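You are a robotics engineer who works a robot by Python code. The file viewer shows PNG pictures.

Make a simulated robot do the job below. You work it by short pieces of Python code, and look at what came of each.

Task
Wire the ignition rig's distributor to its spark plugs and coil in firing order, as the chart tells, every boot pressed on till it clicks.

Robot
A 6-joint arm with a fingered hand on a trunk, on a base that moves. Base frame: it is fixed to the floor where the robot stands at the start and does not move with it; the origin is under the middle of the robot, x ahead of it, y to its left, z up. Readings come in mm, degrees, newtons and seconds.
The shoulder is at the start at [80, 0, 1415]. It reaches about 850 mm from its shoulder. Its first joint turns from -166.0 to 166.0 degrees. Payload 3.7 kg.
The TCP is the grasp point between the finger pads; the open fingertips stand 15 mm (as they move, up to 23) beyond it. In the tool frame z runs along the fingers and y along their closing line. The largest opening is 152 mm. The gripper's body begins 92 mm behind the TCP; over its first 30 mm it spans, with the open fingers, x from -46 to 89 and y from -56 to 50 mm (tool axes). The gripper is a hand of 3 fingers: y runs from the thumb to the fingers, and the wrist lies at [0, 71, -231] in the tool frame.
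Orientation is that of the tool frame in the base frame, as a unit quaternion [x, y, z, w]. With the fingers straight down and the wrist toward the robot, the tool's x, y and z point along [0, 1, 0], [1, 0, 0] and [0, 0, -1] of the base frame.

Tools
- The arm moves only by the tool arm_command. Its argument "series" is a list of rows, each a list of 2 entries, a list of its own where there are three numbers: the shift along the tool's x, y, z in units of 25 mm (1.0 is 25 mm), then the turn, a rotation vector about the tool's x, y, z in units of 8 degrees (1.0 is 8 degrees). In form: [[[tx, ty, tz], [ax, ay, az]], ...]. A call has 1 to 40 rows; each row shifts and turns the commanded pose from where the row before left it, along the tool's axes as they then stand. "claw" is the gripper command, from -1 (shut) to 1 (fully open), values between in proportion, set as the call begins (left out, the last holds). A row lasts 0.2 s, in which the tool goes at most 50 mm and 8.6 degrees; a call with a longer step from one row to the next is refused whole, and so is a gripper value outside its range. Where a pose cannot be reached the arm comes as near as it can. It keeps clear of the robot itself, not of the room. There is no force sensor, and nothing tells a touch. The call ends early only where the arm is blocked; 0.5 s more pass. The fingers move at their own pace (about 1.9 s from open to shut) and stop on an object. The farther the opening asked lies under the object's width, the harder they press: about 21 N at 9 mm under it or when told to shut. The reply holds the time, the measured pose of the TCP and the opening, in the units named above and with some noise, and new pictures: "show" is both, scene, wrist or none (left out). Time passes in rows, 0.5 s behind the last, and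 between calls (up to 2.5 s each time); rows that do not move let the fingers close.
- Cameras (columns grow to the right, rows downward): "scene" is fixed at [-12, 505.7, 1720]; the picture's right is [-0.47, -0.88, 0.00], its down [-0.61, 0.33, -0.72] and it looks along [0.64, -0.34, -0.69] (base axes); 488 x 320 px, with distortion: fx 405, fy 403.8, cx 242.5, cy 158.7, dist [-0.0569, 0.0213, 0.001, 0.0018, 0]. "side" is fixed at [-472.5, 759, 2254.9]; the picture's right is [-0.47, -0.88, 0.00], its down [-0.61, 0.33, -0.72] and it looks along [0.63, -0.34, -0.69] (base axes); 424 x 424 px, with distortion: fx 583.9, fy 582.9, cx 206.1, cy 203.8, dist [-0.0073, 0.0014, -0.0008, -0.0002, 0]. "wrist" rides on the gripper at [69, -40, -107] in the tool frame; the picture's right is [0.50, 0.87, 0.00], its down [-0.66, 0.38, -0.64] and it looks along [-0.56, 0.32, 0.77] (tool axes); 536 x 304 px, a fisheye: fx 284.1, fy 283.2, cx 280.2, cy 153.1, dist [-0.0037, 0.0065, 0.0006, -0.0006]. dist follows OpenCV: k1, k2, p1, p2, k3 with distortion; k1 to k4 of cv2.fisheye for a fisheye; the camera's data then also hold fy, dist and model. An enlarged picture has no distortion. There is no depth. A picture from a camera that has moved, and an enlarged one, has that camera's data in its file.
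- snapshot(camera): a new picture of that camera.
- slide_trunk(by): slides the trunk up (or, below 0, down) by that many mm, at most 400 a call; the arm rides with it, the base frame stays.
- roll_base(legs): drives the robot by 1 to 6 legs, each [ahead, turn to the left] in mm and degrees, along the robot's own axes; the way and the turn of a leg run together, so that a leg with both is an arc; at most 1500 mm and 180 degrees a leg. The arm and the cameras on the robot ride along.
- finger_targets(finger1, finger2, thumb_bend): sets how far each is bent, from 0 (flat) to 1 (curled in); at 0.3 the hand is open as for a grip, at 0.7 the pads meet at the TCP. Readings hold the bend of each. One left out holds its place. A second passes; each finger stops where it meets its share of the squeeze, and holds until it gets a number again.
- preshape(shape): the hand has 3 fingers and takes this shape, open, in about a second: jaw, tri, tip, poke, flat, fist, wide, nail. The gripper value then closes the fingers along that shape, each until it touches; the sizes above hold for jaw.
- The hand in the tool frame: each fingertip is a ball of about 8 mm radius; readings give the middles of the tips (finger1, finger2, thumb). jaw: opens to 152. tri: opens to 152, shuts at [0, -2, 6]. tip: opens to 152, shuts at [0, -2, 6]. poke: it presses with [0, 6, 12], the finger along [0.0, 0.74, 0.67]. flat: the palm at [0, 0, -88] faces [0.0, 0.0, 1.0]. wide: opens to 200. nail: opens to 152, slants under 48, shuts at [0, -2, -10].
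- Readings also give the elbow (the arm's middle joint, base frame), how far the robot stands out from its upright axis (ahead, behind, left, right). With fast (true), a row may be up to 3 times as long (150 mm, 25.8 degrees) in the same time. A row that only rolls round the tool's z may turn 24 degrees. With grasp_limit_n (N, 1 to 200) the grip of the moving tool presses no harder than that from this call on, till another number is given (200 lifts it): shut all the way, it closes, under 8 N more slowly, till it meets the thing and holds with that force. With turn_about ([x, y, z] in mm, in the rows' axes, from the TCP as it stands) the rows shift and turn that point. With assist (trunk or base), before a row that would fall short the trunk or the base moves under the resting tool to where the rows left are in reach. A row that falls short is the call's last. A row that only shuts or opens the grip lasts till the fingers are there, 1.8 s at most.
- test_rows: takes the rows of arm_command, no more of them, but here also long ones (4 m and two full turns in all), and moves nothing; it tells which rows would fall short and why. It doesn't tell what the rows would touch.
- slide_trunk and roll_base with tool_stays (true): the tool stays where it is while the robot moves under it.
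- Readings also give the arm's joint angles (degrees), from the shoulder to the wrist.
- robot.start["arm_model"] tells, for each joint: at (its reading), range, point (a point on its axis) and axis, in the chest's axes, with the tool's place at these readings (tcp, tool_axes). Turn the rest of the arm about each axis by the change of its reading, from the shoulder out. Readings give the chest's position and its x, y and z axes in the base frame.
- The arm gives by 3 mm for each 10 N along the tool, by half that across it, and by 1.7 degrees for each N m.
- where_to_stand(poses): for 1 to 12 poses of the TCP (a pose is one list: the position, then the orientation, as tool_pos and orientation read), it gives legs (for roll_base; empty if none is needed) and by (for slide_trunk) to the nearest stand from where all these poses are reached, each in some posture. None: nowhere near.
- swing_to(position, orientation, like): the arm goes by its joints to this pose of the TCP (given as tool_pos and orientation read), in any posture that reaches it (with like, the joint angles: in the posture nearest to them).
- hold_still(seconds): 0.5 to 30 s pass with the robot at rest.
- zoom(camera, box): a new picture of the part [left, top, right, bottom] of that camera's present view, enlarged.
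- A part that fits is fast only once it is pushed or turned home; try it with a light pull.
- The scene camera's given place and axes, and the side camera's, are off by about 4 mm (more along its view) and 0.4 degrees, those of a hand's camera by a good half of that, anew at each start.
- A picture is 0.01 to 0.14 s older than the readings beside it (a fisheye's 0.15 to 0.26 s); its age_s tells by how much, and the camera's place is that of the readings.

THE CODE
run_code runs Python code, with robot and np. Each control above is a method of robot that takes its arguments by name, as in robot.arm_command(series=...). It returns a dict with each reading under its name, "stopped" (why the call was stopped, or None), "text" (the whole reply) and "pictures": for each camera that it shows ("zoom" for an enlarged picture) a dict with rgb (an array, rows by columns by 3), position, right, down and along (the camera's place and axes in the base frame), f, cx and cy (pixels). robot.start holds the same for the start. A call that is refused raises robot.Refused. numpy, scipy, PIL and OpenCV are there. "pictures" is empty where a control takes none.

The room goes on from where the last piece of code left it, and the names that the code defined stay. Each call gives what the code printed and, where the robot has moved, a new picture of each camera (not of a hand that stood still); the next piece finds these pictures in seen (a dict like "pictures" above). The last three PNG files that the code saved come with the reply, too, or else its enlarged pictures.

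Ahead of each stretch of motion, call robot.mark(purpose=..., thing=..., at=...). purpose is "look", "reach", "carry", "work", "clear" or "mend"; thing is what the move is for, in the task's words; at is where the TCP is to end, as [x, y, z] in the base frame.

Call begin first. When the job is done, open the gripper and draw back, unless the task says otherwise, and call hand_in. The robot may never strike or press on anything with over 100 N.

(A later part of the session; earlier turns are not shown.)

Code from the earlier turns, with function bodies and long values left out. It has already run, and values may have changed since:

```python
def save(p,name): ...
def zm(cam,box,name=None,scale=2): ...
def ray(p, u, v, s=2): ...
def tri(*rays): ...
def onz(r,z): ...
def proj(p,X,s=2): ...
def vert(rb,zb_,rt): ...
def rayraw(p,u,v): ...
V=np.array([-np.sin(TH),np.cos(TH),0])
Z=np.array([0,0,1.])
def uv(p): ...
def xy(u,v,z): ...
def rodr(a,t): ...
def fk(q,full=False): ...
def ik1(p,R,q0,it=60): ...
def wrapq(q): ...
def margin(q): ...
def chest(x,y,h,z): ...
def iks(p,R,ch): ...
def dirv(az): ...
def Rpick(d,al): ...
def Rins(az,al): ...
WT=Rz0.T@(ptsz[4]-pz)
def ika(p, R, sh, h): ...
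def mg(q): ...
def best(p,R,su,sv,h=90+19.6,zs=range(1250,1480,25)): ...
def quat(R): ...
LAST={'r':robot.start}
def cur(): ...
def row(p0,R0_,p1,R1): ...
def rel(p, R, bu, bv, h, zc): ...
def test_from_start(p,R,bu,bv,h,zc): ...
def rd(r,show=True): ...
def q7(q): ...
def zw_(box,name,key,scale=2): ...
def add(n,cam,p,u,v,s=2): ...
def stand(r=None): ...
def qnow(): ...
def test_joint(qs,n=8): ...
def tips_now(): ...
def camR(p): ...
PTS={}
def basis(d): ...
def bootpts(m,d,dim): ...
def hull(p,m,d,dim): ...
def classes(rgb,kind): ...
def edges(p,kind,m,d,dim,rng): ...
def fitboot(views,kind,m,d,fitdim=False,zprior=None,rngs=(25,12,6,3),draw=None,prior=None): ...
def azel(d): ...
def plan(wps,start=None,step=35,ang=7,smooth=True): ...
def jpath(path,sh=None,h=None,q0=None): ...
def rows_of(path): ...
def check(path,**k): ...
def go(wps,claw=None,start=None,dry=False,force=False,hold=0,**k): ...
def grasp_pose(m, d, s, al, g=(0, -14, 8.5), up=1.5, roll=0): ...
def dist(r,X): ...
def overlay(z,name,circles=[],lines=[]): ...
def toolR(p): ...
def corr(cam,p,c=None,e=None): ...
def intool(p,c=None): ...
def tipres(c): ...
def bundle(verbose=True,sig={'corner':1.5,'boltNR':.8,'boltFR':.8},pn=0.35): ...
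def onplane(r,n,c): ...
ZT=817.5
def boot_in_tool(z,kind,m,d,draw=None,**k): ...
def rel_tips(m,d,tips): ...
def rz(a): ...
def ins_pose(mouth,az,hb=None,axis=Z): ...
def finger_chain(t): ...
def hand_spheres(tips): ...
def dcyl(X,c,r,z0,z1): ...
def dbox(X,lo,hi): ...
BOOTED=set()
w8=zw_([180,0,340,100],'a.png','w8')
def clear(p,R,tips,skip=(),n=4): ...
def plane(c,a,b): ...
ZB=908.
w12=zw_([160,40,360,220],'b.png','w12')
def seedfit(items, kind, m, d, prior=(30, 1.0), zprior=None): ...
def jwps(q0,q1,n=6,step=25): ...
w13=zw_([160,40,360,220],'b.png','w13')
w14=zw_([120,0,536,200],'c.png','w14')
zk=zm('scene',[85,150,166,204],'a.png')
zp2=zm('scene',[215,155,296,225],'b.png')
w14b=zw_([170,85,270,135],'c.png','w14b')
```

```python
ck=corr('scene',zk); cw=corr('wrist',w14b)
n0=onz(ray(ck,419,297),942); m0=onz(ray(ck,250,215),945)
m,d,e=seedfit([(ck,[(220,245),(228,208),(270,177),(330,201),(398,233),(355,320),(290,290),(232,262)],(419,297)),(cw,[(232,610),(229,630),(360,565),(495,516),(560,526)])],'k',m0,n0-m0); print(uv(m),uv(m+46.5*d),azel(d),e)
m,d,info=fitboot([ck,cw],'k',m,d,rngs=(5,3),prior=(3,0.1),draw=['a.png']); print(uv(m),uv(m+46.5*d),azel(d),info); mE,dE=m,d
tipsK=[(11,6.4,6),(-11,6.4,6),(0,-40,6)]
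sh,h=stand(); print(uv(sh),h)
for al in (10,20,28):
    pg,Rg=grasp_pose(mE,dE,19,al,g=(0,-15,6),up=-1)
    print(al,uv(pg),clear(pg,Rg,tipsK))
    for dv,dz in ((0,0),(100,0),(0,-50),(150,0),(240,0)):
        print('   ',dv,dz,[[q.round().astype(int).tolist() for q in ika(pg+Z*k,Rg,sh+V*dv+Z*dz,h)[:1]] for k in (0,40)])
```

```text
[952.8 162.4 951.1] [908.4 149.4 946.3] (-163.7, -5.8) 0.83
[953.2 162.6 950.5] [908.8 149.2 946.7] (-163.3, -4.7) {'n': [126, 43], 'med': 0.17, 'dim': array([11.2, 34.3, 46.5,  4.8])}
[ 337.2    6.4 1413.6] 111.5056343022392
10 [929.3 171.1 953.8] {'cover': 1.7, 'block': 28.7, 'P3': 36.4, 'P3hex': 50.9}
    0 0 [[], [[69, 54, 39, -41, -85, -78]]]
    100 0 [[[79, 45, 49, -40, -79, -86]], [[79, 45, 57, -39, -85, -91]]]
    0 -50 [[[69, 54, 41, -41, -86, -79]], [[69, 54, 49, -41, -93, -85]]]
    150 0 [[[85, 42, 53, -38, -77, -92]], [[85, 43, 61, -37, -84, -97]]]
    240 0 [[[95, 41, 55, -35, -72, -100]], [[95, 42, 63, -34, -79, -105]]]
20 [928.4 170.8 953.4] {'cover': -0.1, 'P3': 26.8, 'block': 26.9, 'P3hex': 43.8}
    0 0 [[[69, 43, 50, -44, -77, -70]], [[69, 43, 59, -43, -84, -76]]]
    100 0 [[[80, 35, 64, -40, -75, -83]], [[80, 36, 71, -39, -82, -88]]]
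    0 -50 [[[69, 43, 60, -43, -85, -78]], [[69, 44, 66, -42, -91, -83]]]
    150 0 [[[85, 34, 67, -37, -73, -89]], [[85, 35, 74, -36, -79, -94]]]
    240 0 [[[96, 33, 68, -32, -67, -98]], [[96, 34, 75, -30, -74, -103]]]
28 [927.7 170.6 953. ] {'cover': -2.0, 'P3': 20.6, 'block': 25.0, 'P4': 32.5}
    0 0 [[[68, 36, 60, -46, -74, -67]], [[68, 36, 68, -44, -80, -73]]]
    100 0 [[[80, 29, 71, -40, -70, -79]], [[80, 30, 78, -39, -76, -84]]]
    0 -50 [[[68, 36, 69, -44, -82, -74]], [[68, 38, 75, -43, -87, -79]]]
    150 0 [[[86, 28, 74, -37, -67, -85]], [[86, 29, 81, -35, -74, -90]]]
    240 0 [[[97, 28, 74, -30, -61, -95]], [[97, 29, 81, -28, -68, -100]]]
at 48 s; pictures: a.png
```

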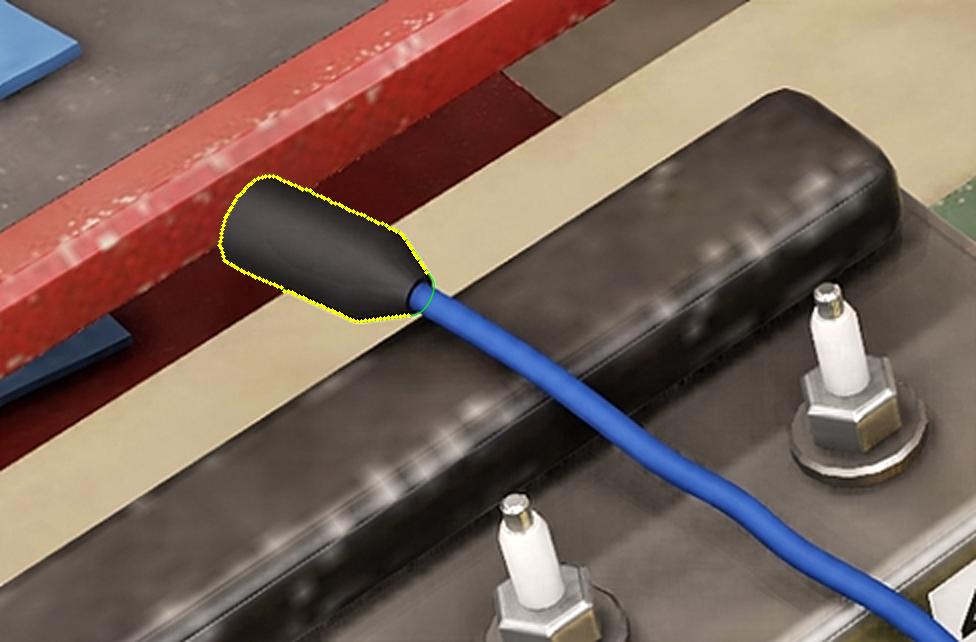

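```python
cw14=corr('wrist',w14); c13=corr('wrist',w13); c12=corr('wrist',w12); c8=corr('wrist',w8)
# silhouette lines of the cover, as lines in the (u,z) plane
def uzline(c,q): o,d=ray(c,*q); o=uv(o); d=uv(d); return o[[0,2]],d[[0,2]]/abs(d[2])
for n,c,q in [('back/scene',ck,(600,205)),('back/w14b',cw,(495,200)),('back/w13',c13,(275,200)),('back/w12',c12,(45,290)),('back/w8',c8,(300,655)),('front/w14b',cw,(882,200)),('foot/scene',ck,(700,365)),('foot/w8',c8,(300,365))]:
    o,d=uzline(c,q); print(n,[round(o[0]+d[0]*(o[1]-z),1) for z in (908,925,930,935)])
```

```text
back/scene [np.float64(939.5), np.float64(923.1), np.float64(918.3), np.float64(913.5)]
back/w14b [np.float64(923.7), np.float64(919.6), np.float64(918.4), np.float64(917.2)]
back/w13 [np.float64(924.4), np.float64(919.9), np.float64(918.6), np.float64(917.3)]
back/w12 [np.float64(936.1), np.float64(924.3), np.float64(920.8), np.float64(917.4)]
back/w8 [np.float64(956.0), np.float64(929.7), np.float64(922.0), np.float64(914.2)]
front/w14b [np.float64(874.3), np.float64(872.7), np.float64(872.2), np.float64(871.7)]
foot/scene [np.float64(878.6), np.float64(863.5), np.float64(859.1), np.float64(854.7)]
foot/w8 [np.float64(879.5), np.float64(859.9), np.float64(854.2), np.float64(848.4)]
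at 48 s; pictures: none, as the robot has not moved
```

```python
def clear(p,R,tips,skip=(),n=4):
    X,r=hand_spheres(tips); X=p+X@R.T; o={}
    zt=np.mean([PTS[k][2] for k in('T1','T2','T3','T4')])
    o['cap']=dcyl(X,PTS['TC'],47,820,zt-22)
    for k in ('T1','T2','T3','T4','TC','coil'):
        if k in skip: continue
        o[k]=dcyl(X,PTS[k],11.3,820,PTS[k][2]+20) if k in BOOTED else np.minimum(dcyl(X,PTS[k],7.7,820,PTS[k][2]),dcyl(X,PTS[k],11,820,PTS[k][2]-19))
    for k in ('P1','P2','P3','P4'):
        o[k+'hex']=dcyl(X,PTS[k],13,820,PTS[k][2]-32)
        if k not in skip: o[k]=dcyl(X,PTS[k],9.2 if k in BOOTED else 5.5,820,PTS[k][2]+(32 if k in BOOTED else 0))
    o['can']=dcyl(X,PTS['coil'],29,820,PTS['coil'][2]-27)
    o['block']=dbox(X,[792,42,820],[922,397,ZB]); o['cover']=dbox(X,[875,48,820],[918,392,932]); o['table']=X[:,2]-ZT
    o['board']=dbox(X,[562,-60,810],[960,450,ZT+6]); q=uv(X); o['chart']=np.where(q[:,1]<-70,(q[:,2]-820)*0.12+915-q[:,0],99)
    o={k:round(float((v-r).min()),1) for k,v in o.items()}; return dict(sorted(o.items(),key=lambda t:t[1])[:n])
ZT=818.5
pg,Rg=grasp_pose(mE,dE,21,27,g=(0,-16,7),up=0); print(clear(pg,Rg,[(9.5,5.5,6),(-9.5,5.5,6),(0,-40,6)]))
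robot.mark(purpose='mend',thing='black boot of the first lead',at=pg.tolist())
rd(robot.finger_targets(finger1=0.686,finger2=0.686,thumb_bend=0.535))
go([(pg+Z*75+xy(-15,-20,0),Rg,35),(pg+Z*36,Rg,22)])
w15=zw_([160,0,360,180],'b.png','w15')
m,d,info=fitboot([corr('wrist',w15)],'k',mE,dE,rngs=(18,9,5,3),prior=(5,0.1),draw=['a.png']); print(uv(m),azel(d),info)
```

```text
{'cover': 3.6, 'P3': 20.5, 'block': 27.6, 'P4': 36.6}
t 49.6 stop None pos [777.8, 331.6, 1140.9] uv [ 844.    51.5 1140.9] q [81.6, 44.4, 0.0, 95.6, -27.1, -107.2, -154.7] bend [0.68, 0.68, 0.53] tips [[11.1, 6.2, 6.5], [-11.0, 6.5, 5.8], [0.0, -39.9, 5.7]] w 33.0 chest [344.3, 47.0, 1413.2] base [343.3, 47.3, 111.5]
rows 10 nan 0 min [  69.   33.   68.  -44. -107. -155.] max [ 82.  44.  95. -27. -81. -73.] end [ 69.  36.  68. -44. -81. -73.] maxstep 10.0
t 52.2 stop None pos [814.0, 469.8, 990.8] uv [924.4 169.5 990.8] q [68.8, 35.9, 0.0, 68.0, -43.6, -80.4, -73.7] bend [0.68, 0.68, 0.53] tips [[11.1, 6.2, 6.5], [-11.0, 6.5, 5.8], [0.0, -41.3, 5.6]] w 33.2 chest [343.9, 47.1, 1413.2] base [343.3, 47.3, 111.5]
   err uv [-0.62, -1.3, 0.03] rot(tool) [-0.43, -0.29, -0.16]
[950.9 162.5 954.1] (-163.4, -5.4) {'n': [119], 'med': 0.17, 'dim': array([11.2, 34.3, 46.5,  4.8])}
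at 52 s; pictures: scene, wrist, side, b.png, a.png
```

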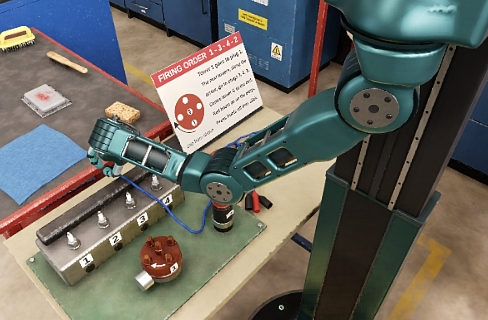

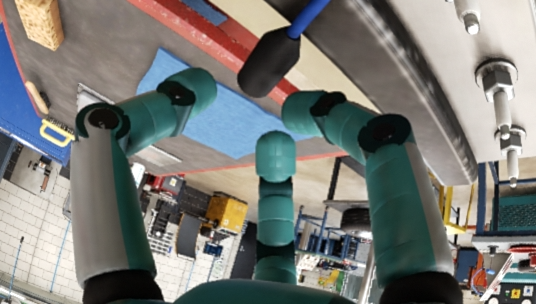

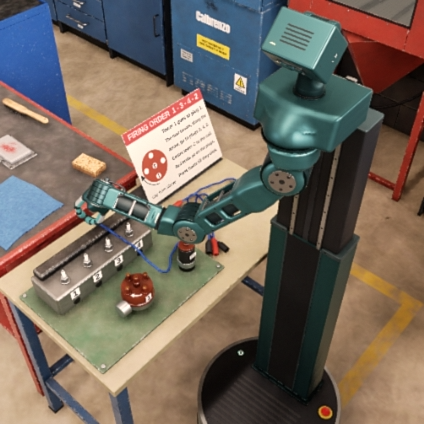

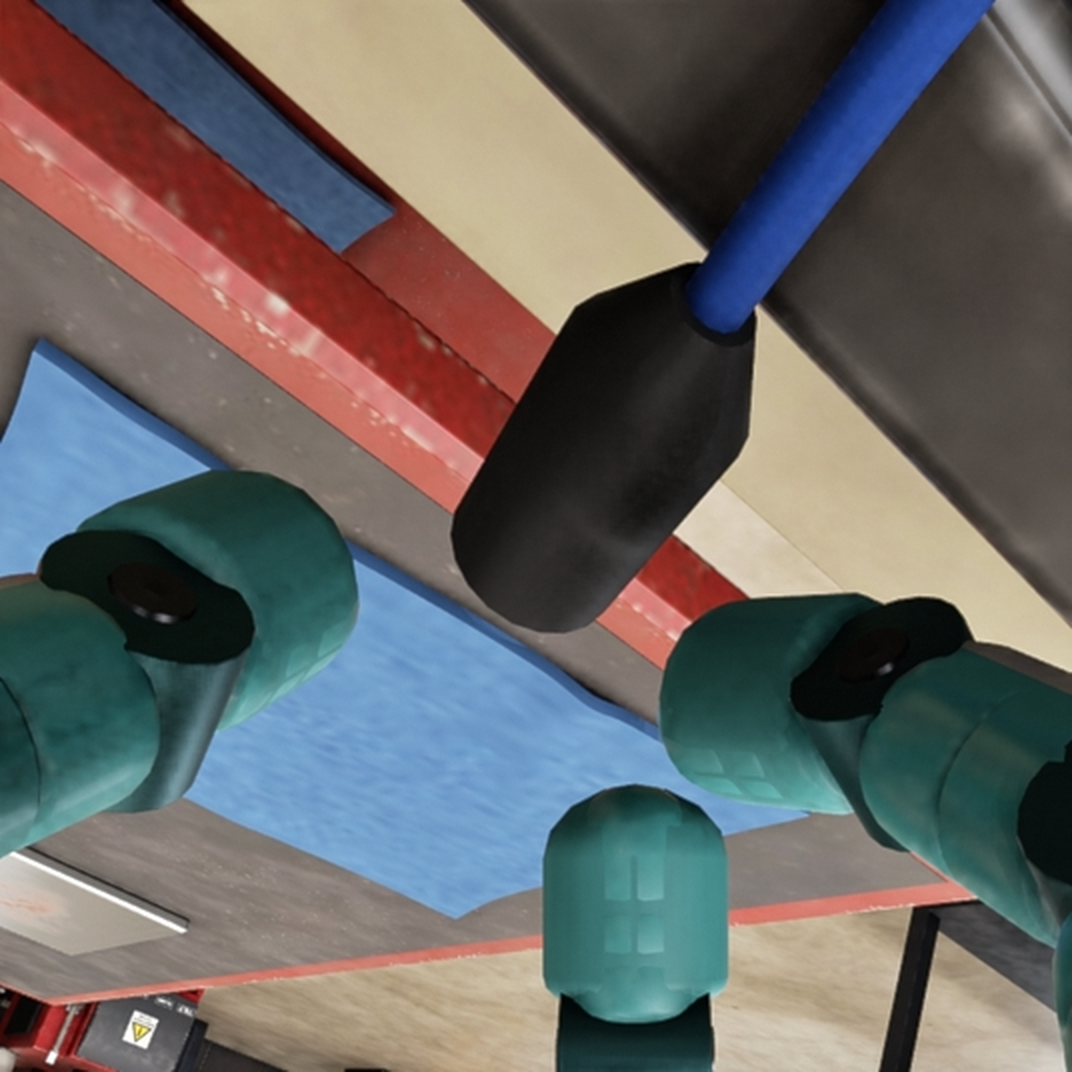

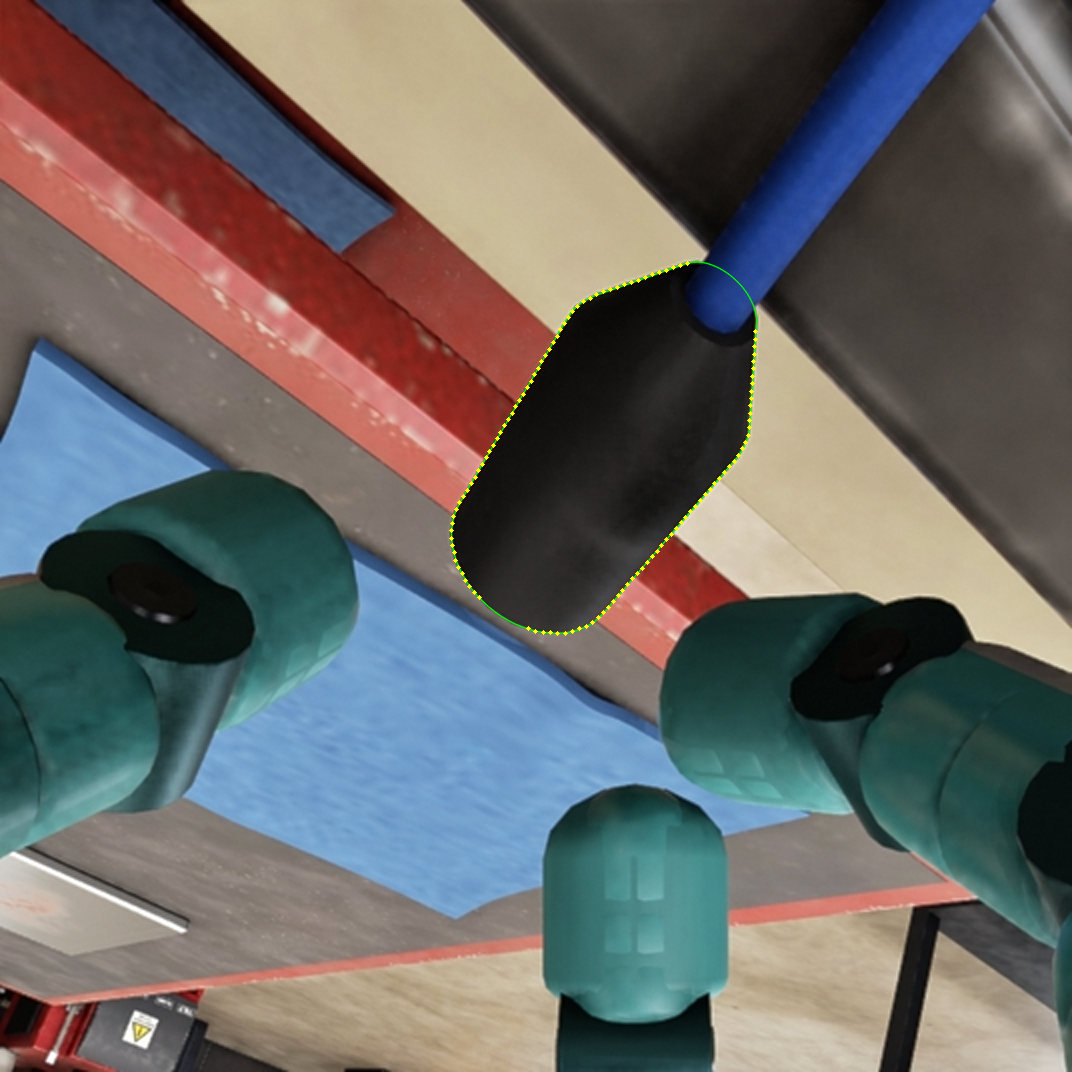

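```python
mE,dE=m+(mE-m)*0.25,d
pg,Rg=grasp_pose(mE,dE,21.5,29,g=(0,-15.5,7),up=0); print(clear(pg,Rg,LAST['r']['fingertips']))
go([(pg,Rg,10)])
def inhand(kind,m,d,key,box=[160,20,360,200],world=True,**k):
    z=zw_(box,None,key); p,R=cur()
    if world: m,d=R.T@(m-p),R.T@d
    k.setdefault('rngs',(14,8,5,3)); k.setdefault('prior',(3,0.08))
    m,d,info=boot_in_tool(z,kind,m,d,'a.png',**k)
    print('tool mouth',m,'dir',d.round(3).tolist(),'lean',round(float(np.degrees(np.arcsin(-d[2]))),1),'yaw',round(float(np.degrees(np.arctan2(d[1],d[0]))),1),info['n'],info['med'],'| world',uv(p+R@m),azel(R@d))
    print('tips (station, distance, depth)',rel_tips(m,d,LAST['r']['fingertips'])); return m,d
m,d=inhand('k',mE,dE,'w16')
```

```text
{'cover': 4.3, 'P3': 16.4, 'block': 28.3, 'P4': 33.8}
rows 4 nan 0 min [ 68.  33.  64. -46. -80. -74.] max [ 69.  36.  69. -43. -75. -67.] end [ 68.  33.  64. -46. -75. -67.] maxstep 2.0
t 53.5 stop None pos [813.6, 469.4, 956.5] uv [923.9 169.3 956.5] q [68.3, 33.6, 0.0, 63.7, -46.2, -74.5, -66.5] bend [0.69, 0.68, 0.53] tips [[9.6, 6.0, 4.6], [-11.0, 6.5, 5.8], [0.0, -41.3, 5.6]] w 32.5 chest [344.6, 46.5, 1413.2] base [343.3, 47.3, 111.5]
   err uv [1.18, -0.81, -0.47] rot(tool) [0.18, -0.13, -0.03]
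tool mouth [-19.1 -14.   17.8] dir [0.877, 0.002, -0.481] lean 28.7 yaw 0.1 [105] 0.14 | world [952.7 163.3 952.7] (-163.5, -5.8)
tips (station, distance, depth) [[31.6, 20.0, 2.3], [12.9, 21.5, -6.6], [22.6, 27.4, -1.5]]
at 53 s; pictures: scene, wrist, side, a.png
```

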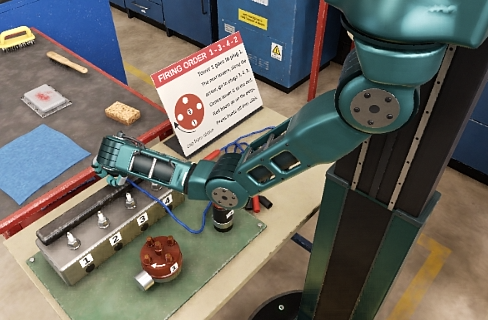

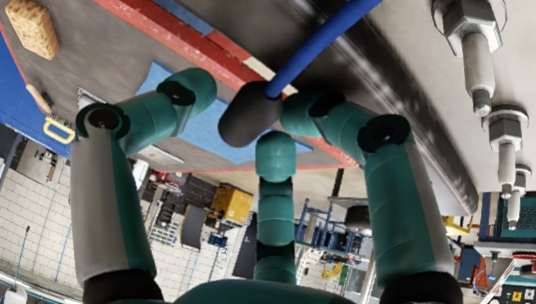

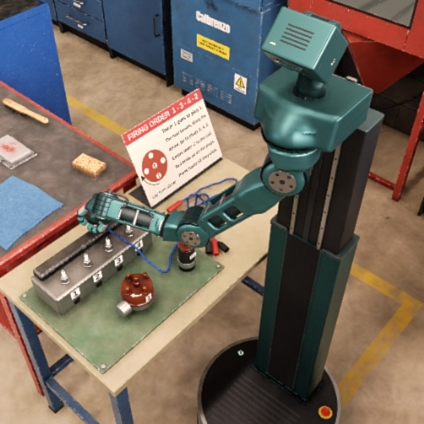

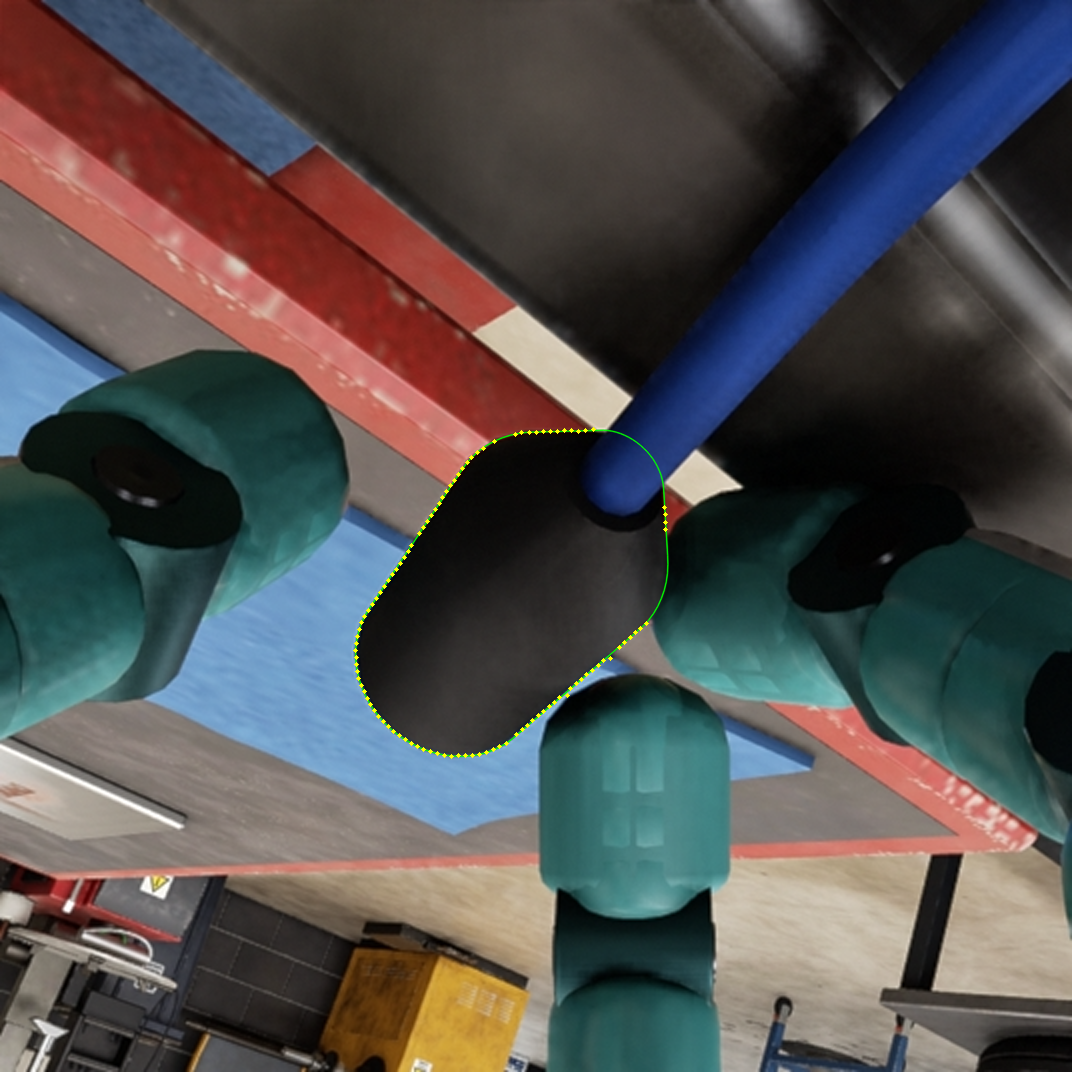

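```python
rd(robot.finger_targets(thumb_bend=0.74))
m,d=inhand('k',m+np.array([0,4.5,0]),d,'w17',world=False)
p,R=cur()
robot.mark(purpose='carry',thing='black boot of the first lead',at=xy(740,20,1330).tolist())
go([(p+xy(-3,-1,25),R,12),(p+xy(-45,-15,90),R,25)])
m,d=inhand('k',m,d,'w18',world=False)
```

```text
t 54.8 stop None pos [813.1, 469.9, 959.0] uv [923.6 169.9 959. ] q [68.4, 33.6, 0.0, 63.9, -46.2, -74.6, -66.7] bend [0.67, 0.67, 0.65] tips [[11.7, 6.7, 6.6], [-11.8, 7.8, 8.3], [0.0, -24.4, 10.5]] w 18.4 chest [344.6, 46.0, 1413.2] base [343.3, 47.3, 111.5]
tool mouth [-18.7  -8.   21.1] dir [0.842, -0.005, -0.54] lean 32.7 yaw -0.3 [54] 0.16 | world [952.1 169.9 952.3] (-163.3, -1.8)
tips (station, distance, depth) [[33.3, 15.5, 4.2], [12.6, 17.4, -7.0], [21.5, 16.3, 1.2]]
rows 6 nan 0 min [ 68.  28.  64. -46. -92. -83.] max [ 68.  33.  93. -44. -75. -67.] end [ 68.  28.  93. -45. -92. -83.] maxstep 6.0
t 56.6 stop None pos [775.9, 442.0, 1045.1] uv [ 879.2  156.1 1045.1] q [67.6, 28.5, 0.0, 92.8, -44.4, -92.0, -83.2] bend [0.68, 0.67, 0.65] tips [[10.7, 6.2, 6.4], [-12.3, 7.5, 7.3], [-0.4, -24.2, 9.9]] w 17.8 chest [343.2, 47.2, 1414.0] base [343.3, 47.3, 111.5]
   err uv [0.6, 1.2, -3.9] rot(tool) [-0.07, 0.11, -0.09]
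tool mouth [-19.   -8.3  21. ] dir [0.844, -0.004, -0.536] lean 32.4 yaw -0.3 [56] 0.17 | world [ 908.   155.9 1038.6] (-163.2, -2.0)
tips (station, distance, depth) [[32.8, 15.1, 3.6], [12.9, 17.8, -8.0], [21.7, 15.8, 0.6]]
at 57 s; pictures: scene, wrist, side, a.png
```

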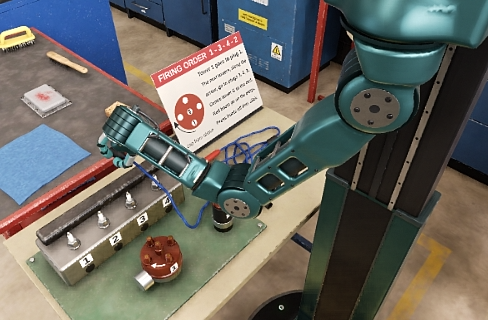

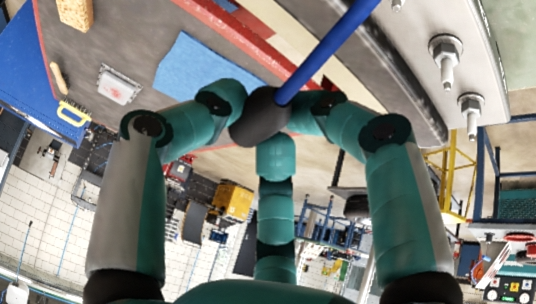

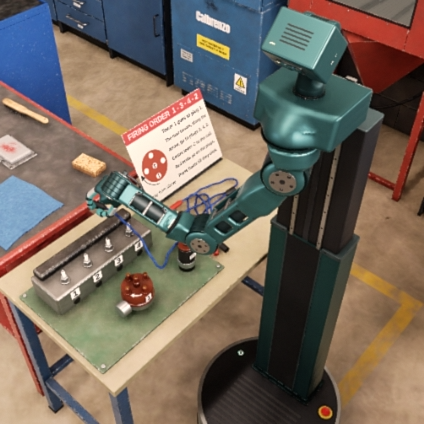

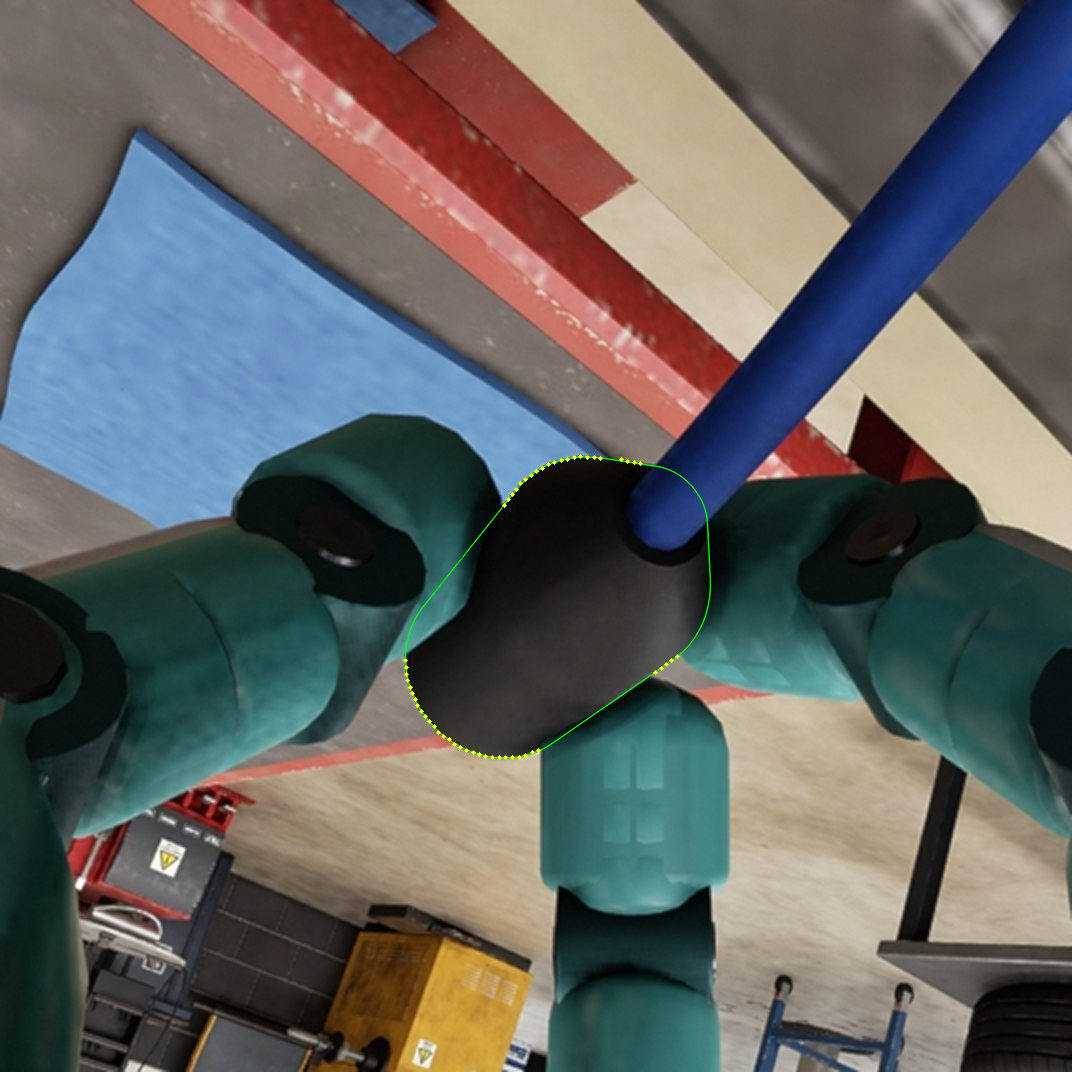

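```python
HB={'m':m,'d':d,'kind':'k'}
def hold_pose(c,az,el,s=22,hb=None):
    # boot station s at c, cable leaving toward azimuth az at elevation el (el=90: mouth down), hand in the same vertical plane
    hb=hb or HB; e=np.radians(el); h=dirv(az); ax=h*np.cos(e)+Z*np.sin(e); f=h*np.sin(e)-Z*np.cos(e)
    d=hb['d']; g=np.array([0,0,1.])-d*d[2]; g/=np.linalg.norm(g)
    R=np.stack([ax,f,np.cross(ax,f)],1)@np.stack([d,g,np.cross(d,g)],1).T
    return np.array(c)-R@(hb['m']+d*s),R
c=corr('scene',zp2); print('red neck',uv(onz(ray(c,368,238),828)),'mouth',uv(onz(ray(c,540,172),828)))
W=[hold_pose(xy(820,70,1170),-140,-25)+(30,),hold_pose(xy(775,10,1290),-122,-42)+(25,)]
W2=[hold_pose(xy(755,0,1345),-118,-50)+(15,),hold_pose(xy(755,15,1410),-115,-55)+(15,)]
path=go(W+W2,dry=True); print([list(clear(a,b,LAST['r']['fingertips']).items())[0] for a,b in path[::3]])
print([uv(a+b@WT).round().tolist() for a,b in path[::3]])
```

```text
red neck [ 725.9 -136.9  828. ] mouth [ 703.5 -198.1  828. ]
rows 20 nan 0 min [  68.   14.   92.  -44.  -92. -115.] max [129.  38. 139.  61. -84. -83.] end [128.  38. 135.  61. -89. -98.] maxstep 11.0
[('chart', 44.0), ('chart', 44.0), ('chart', 44.0), ('chart', 49.0), ('chart', 87.0), ('chart', 87.0), ('chart', 87.0)]
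[[734.0, 188.0, 1235.0], [664.0, 92.0, 1273.0], [613.0, -4.0, 1301.0], [594.0, -82.0, 1332.0], [584.0, -146.0, 1356.0], [576.0, -168.0, 1374.0], [578.0, -171.0, 1401.0]]
at 57 s; pictures: scene, wrist, side
```

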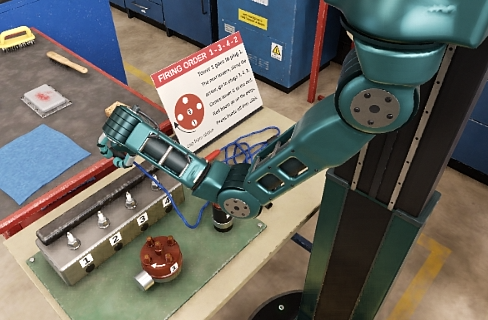

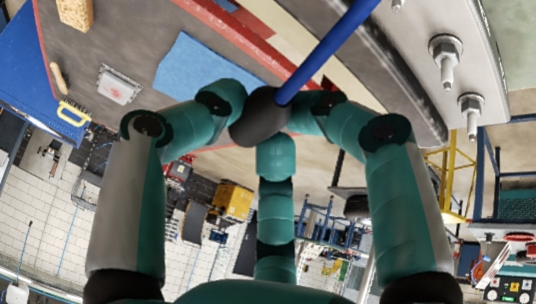

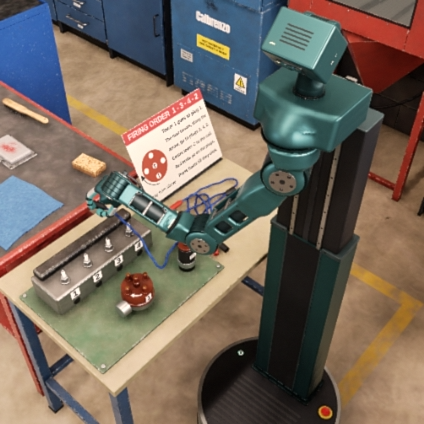

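```python
W=[hold_pose(xy(825,85,1170),-140,-25)+(30,),hold_pose(xy(788,30,1290),-120,-42)+(22,)]
go(W)
m,d=inhand('k',HB['m'],HB['d'],'w19',world=False)
z=zm('scene',[180,100,330,220],'b.png'); z=zm('side',[150,150,270,270],'c.png')
```

```text
rows 12 nan 0 min [  68.   15.   92.  -44.  -92. -115.] max [119.  28. 138.  45. -84. -83.] end [ 119.   25.  134.   45.  -88. -115.] maxstep 11.0
t 59.8 stop None pos [720.8, 286.3, 1294.0] uv [ 775.1   27.9 1294. ] q [119.4, 25.7, 0.0, 135.0, 44.9, -88.6, -113.8] bend [0.68, 0.67, 0.65] tips [[10.7, 6.2, 6.4], [-11.1, 5.8, 7.4], [-0.9, -24.4, 9.8]] w 17.8 chest [343.1, 47.1, 1414.0] base [343.3, 47.3, 111.5]
   err uv [-1.15, 1.46, 1.9] rot(tool) [0.09, 0.3, 0.14]
tool mouth [-18.5  -8.6  21.1] dir [0.841, -0.011, -0.541] lean 32.7 yaw -0.7 [41] 0.2 | world [ 795.4   45.4 1306. ] (-119.7, -41.4)
tips (station, distance, depth) [[32.4, 15.6, 3.4], [13.5, 16.4, -7.5], [21.1, 15.5, 0.0]]
at 60 s; pictures: scene, wrist, side, a.png, b.png, c.png
```

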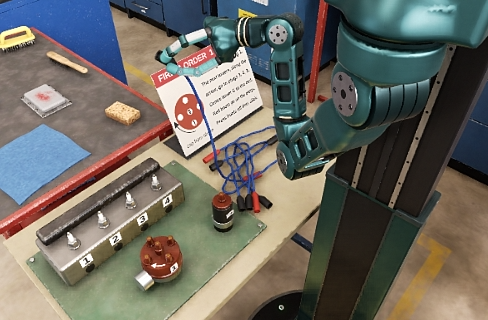

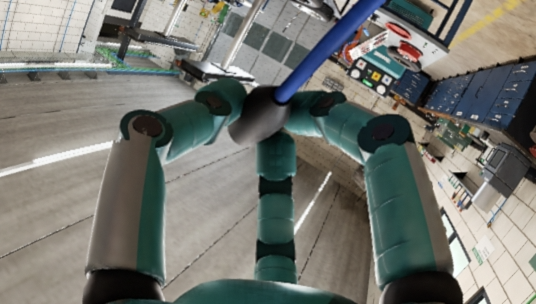

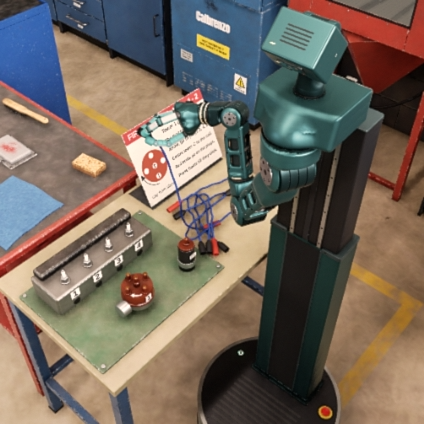

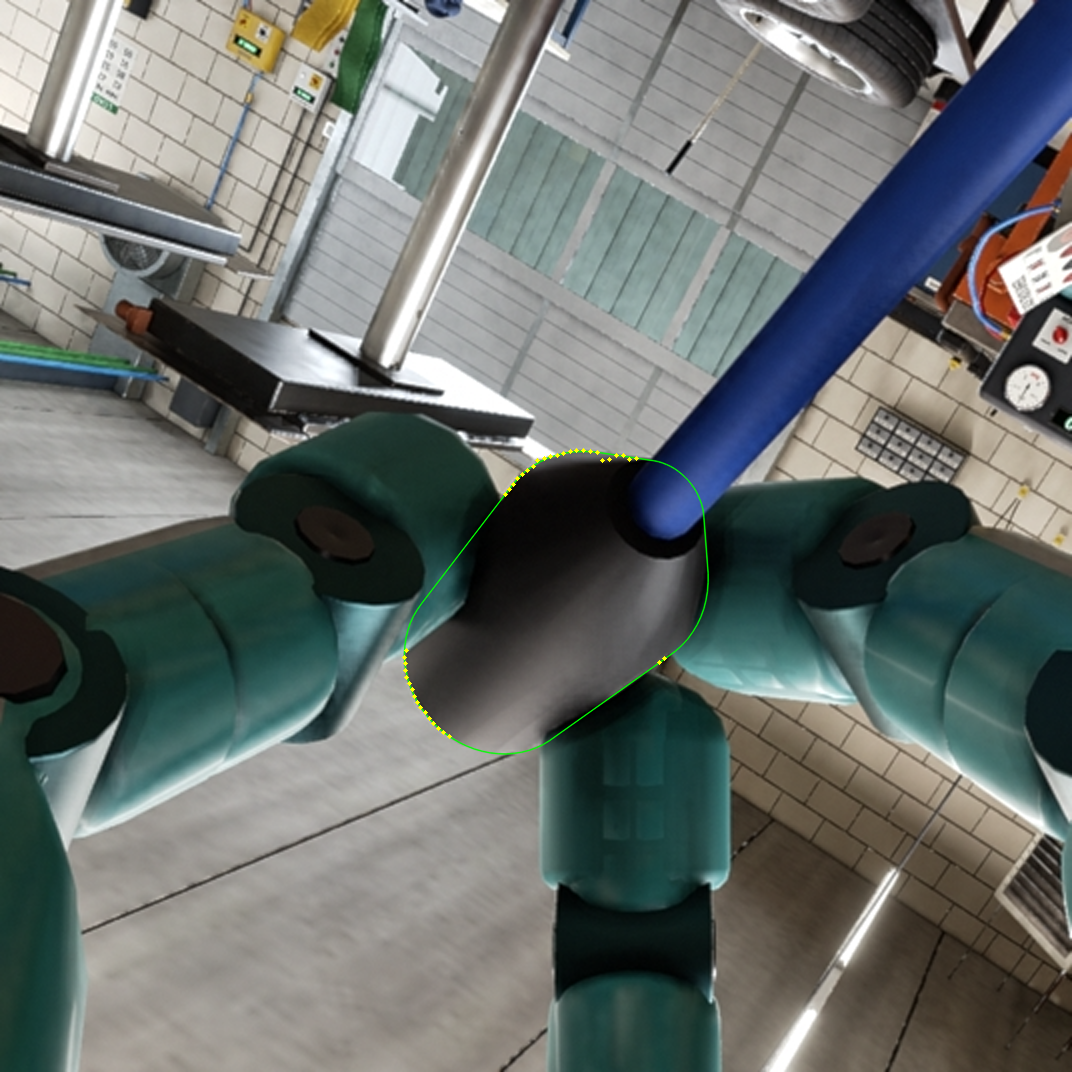

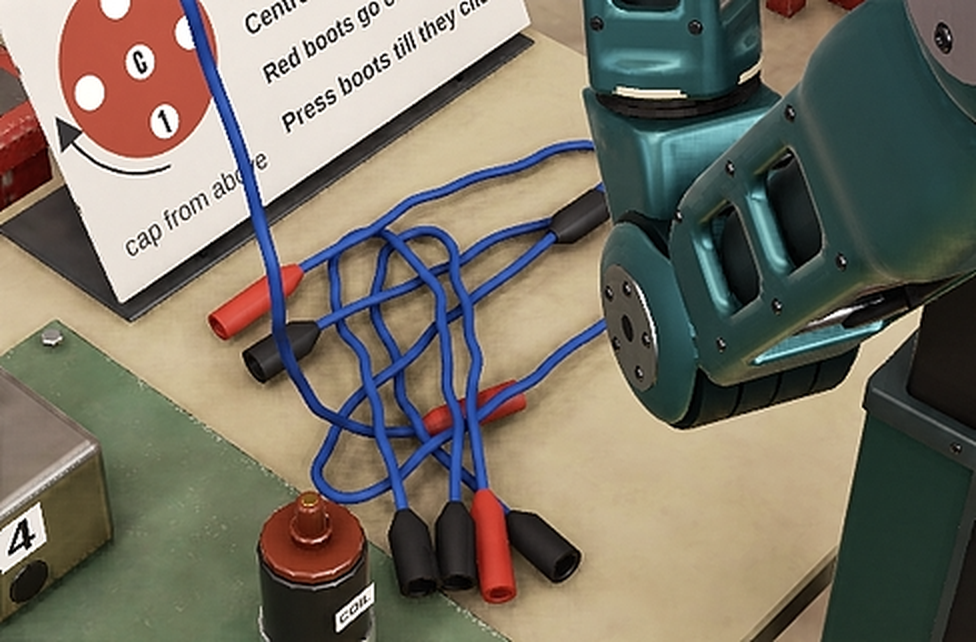

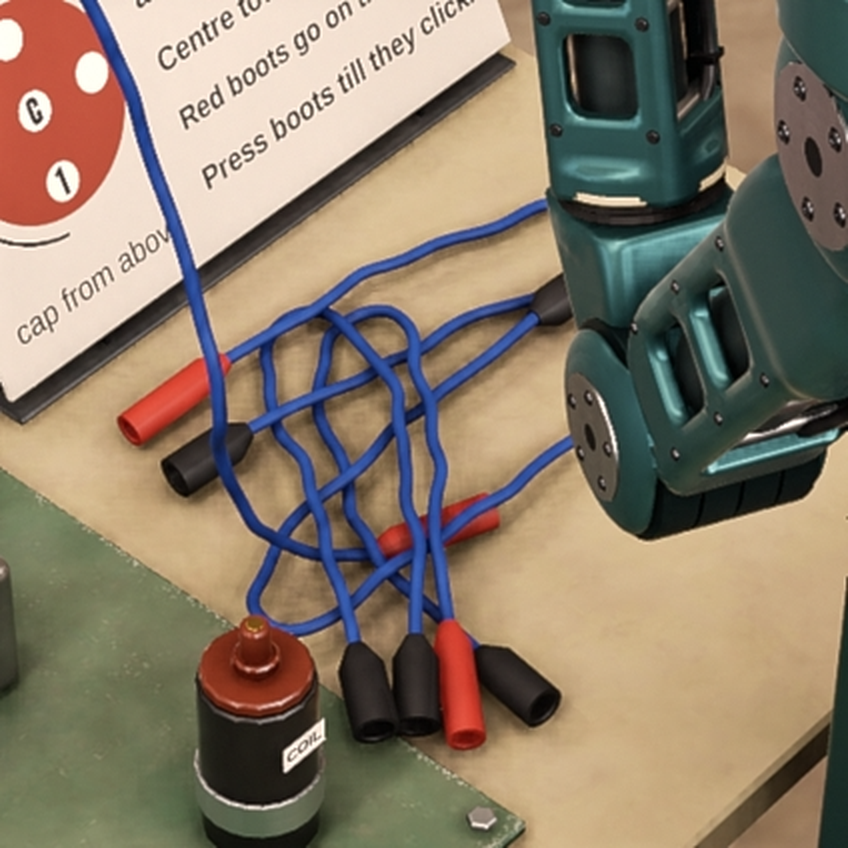

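```python
go([hold_pose(xy(785,20,1375),-122,-52)+(14,)])
m,d=inhand('k',HB['m'],HB['d'],'w20',world=False)
z=zm('scene',[195,120,295,215],'b.png'); z=zm('side',[165,165,255,255],'c.png')
```

```text
rows 6 nan 0 min [ 119.   26.  135.   45.  -89. -114.] max [ 122.   33.  137.   48.  -88. -101.] end [ 122.   33.  137.   48.  -88. -101.] maxstep 2.0
t 61.3 stop None pos [723.5, 273.1, 1376.2] uv [ 773.2   14.6 1376.2] q [122.3, 33.2, 0.0, 136.9, 48.0, -87.7, -100.7] bend [0.68, 0.67, 0.65] tips [[10.7, 6.2, 6.4], [-11.1, 5.8, 7.4], [-0.9, -24.4, 9.8]] w 17.8 chest [343.2, 46.9, 1414.0] base [343.3, 47.3, 111.5]
   err uv [0.21, -2.1, 0.69] rot(tool) [0.18, -0.16, 0.01]
tool mouth [-18.8  -8.6  21.5] dir [0.845, -0.011, -0.535] lean 32.3 yaw -0.7 [38] 0.16 | world [ 792.9   29.5 1392.8] (-121.6, -52.3)
tips (station, distance, depth) [[32.8, 15.5, 3.0], [13.8, 16.5, -7.8], [21.5, 15.6, -0.3]]
at 62 s; pictures: scene, wrist, side, a.png, b.png, c.png
```

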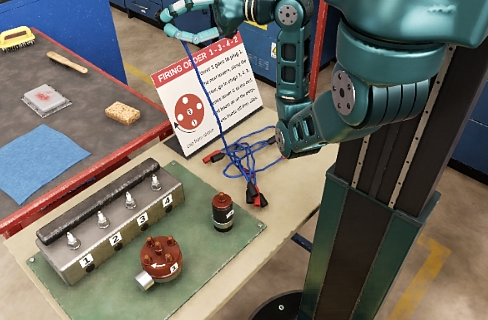

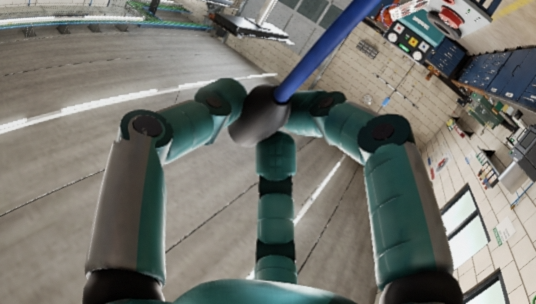

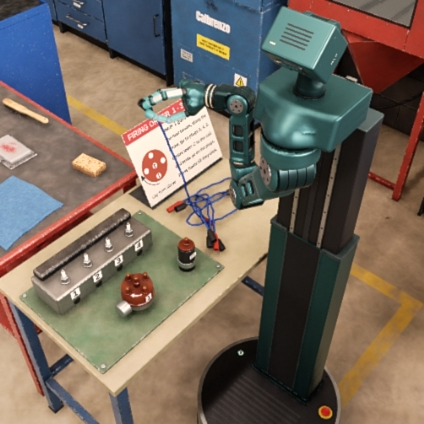

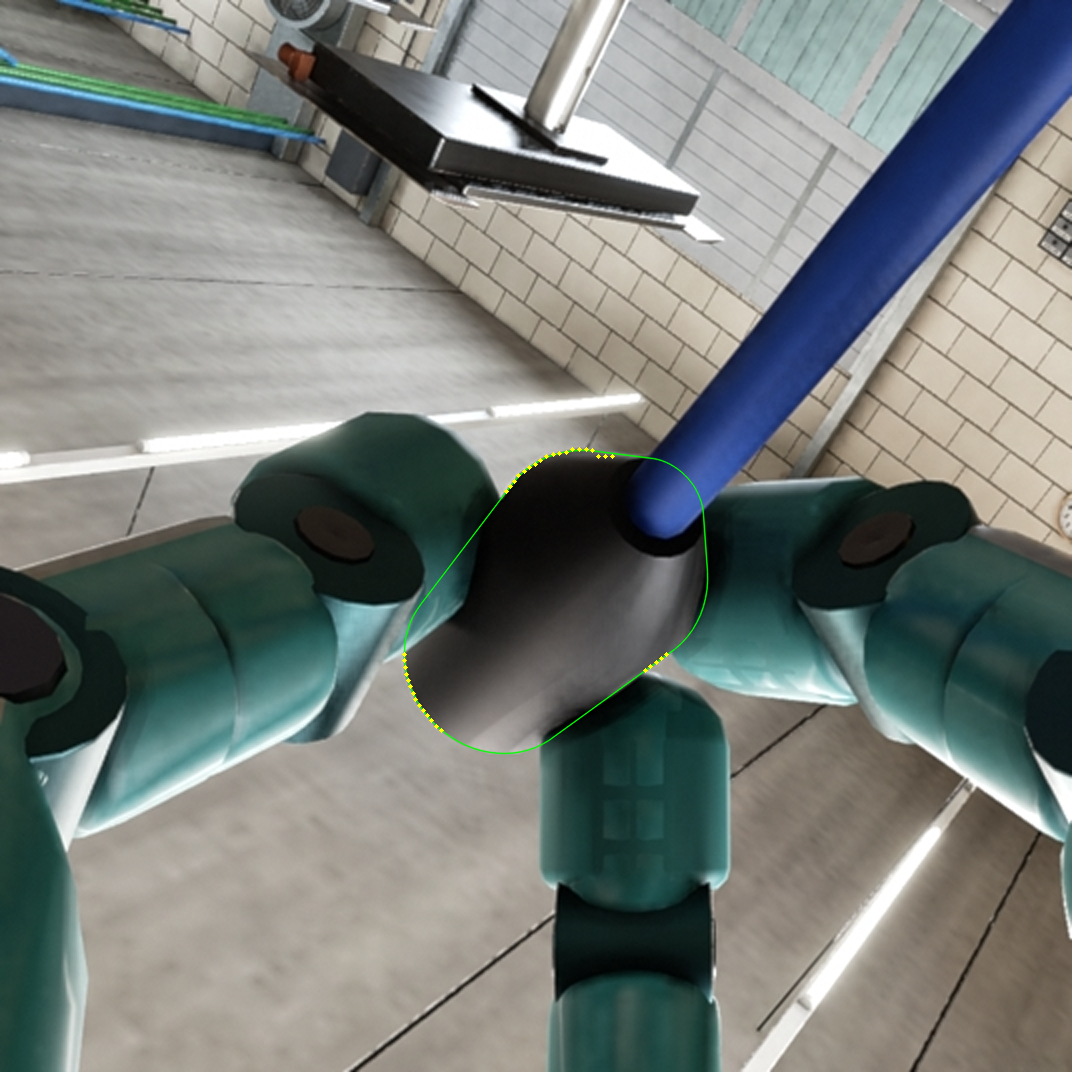

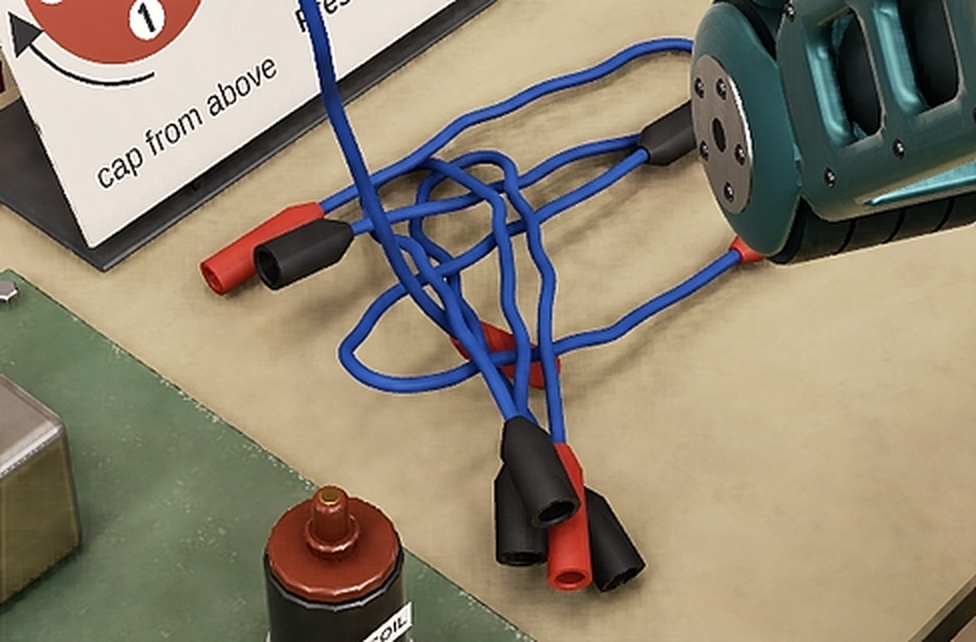

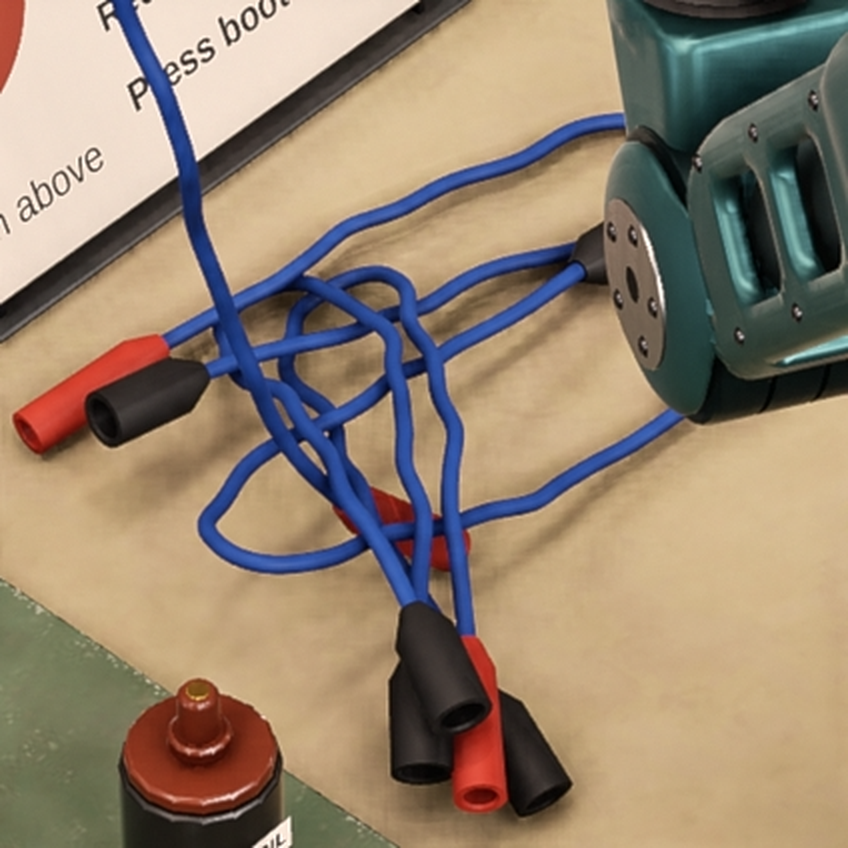

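```python
go([hold_pose(xy(788,10,1445),-122,-62)+(12,)])
m,d=inhand('k',HB['m'],HB['d'],'w21',world=False)
z=zm('scene',[195,120,295,215],'b.png'); z=zm('side',[165,165,255,255],'c.png')
```

```text
rows 6 nan 0 min [ 123.   33.  135.   48.  -87. -101.] max [124.  39. 137.  50. -83. -92.] end [124.  39. 135.  50. -83. -92.] maxstep 2.0
t 63.1 stop None pos [730.6, 267.5, 1443.4] uv [ 778.     6.9 1443.4] q [123.4, 38.9, 0.0, 135.3, 49.8, -83.1, -91.2] bend [0.68, 0.67, 0.65] tips [[10.3, 6.4, 5.9], [-11.1, 5.8, 7.4], [-0.9, -24.4, 9.8]] w 17.7 chest [343.2, 47.0, 1414.0] base [343.3, 47.3, 111.5]
   err uv [1.99, 0.2, -0.51] rot(tool) [-0.08, -0.12, 0.22]
tool mouth [-18.6  -8.6  21.5] dir [0.836, -0.014, -0.549] lean 33.3 yaw -0.9 [40] 0.17 | world [ 796.    19.2 1463.5] (-121.1, -61.3)
tips (station, distance, depth) [[32.5, 15.7, 2.8], [13.8, 16.5, -7.7], [21.4, 15.5, -0.1]]
at 66 s; pictures: scene, wrist, side, a.png, b.png, c.png
```

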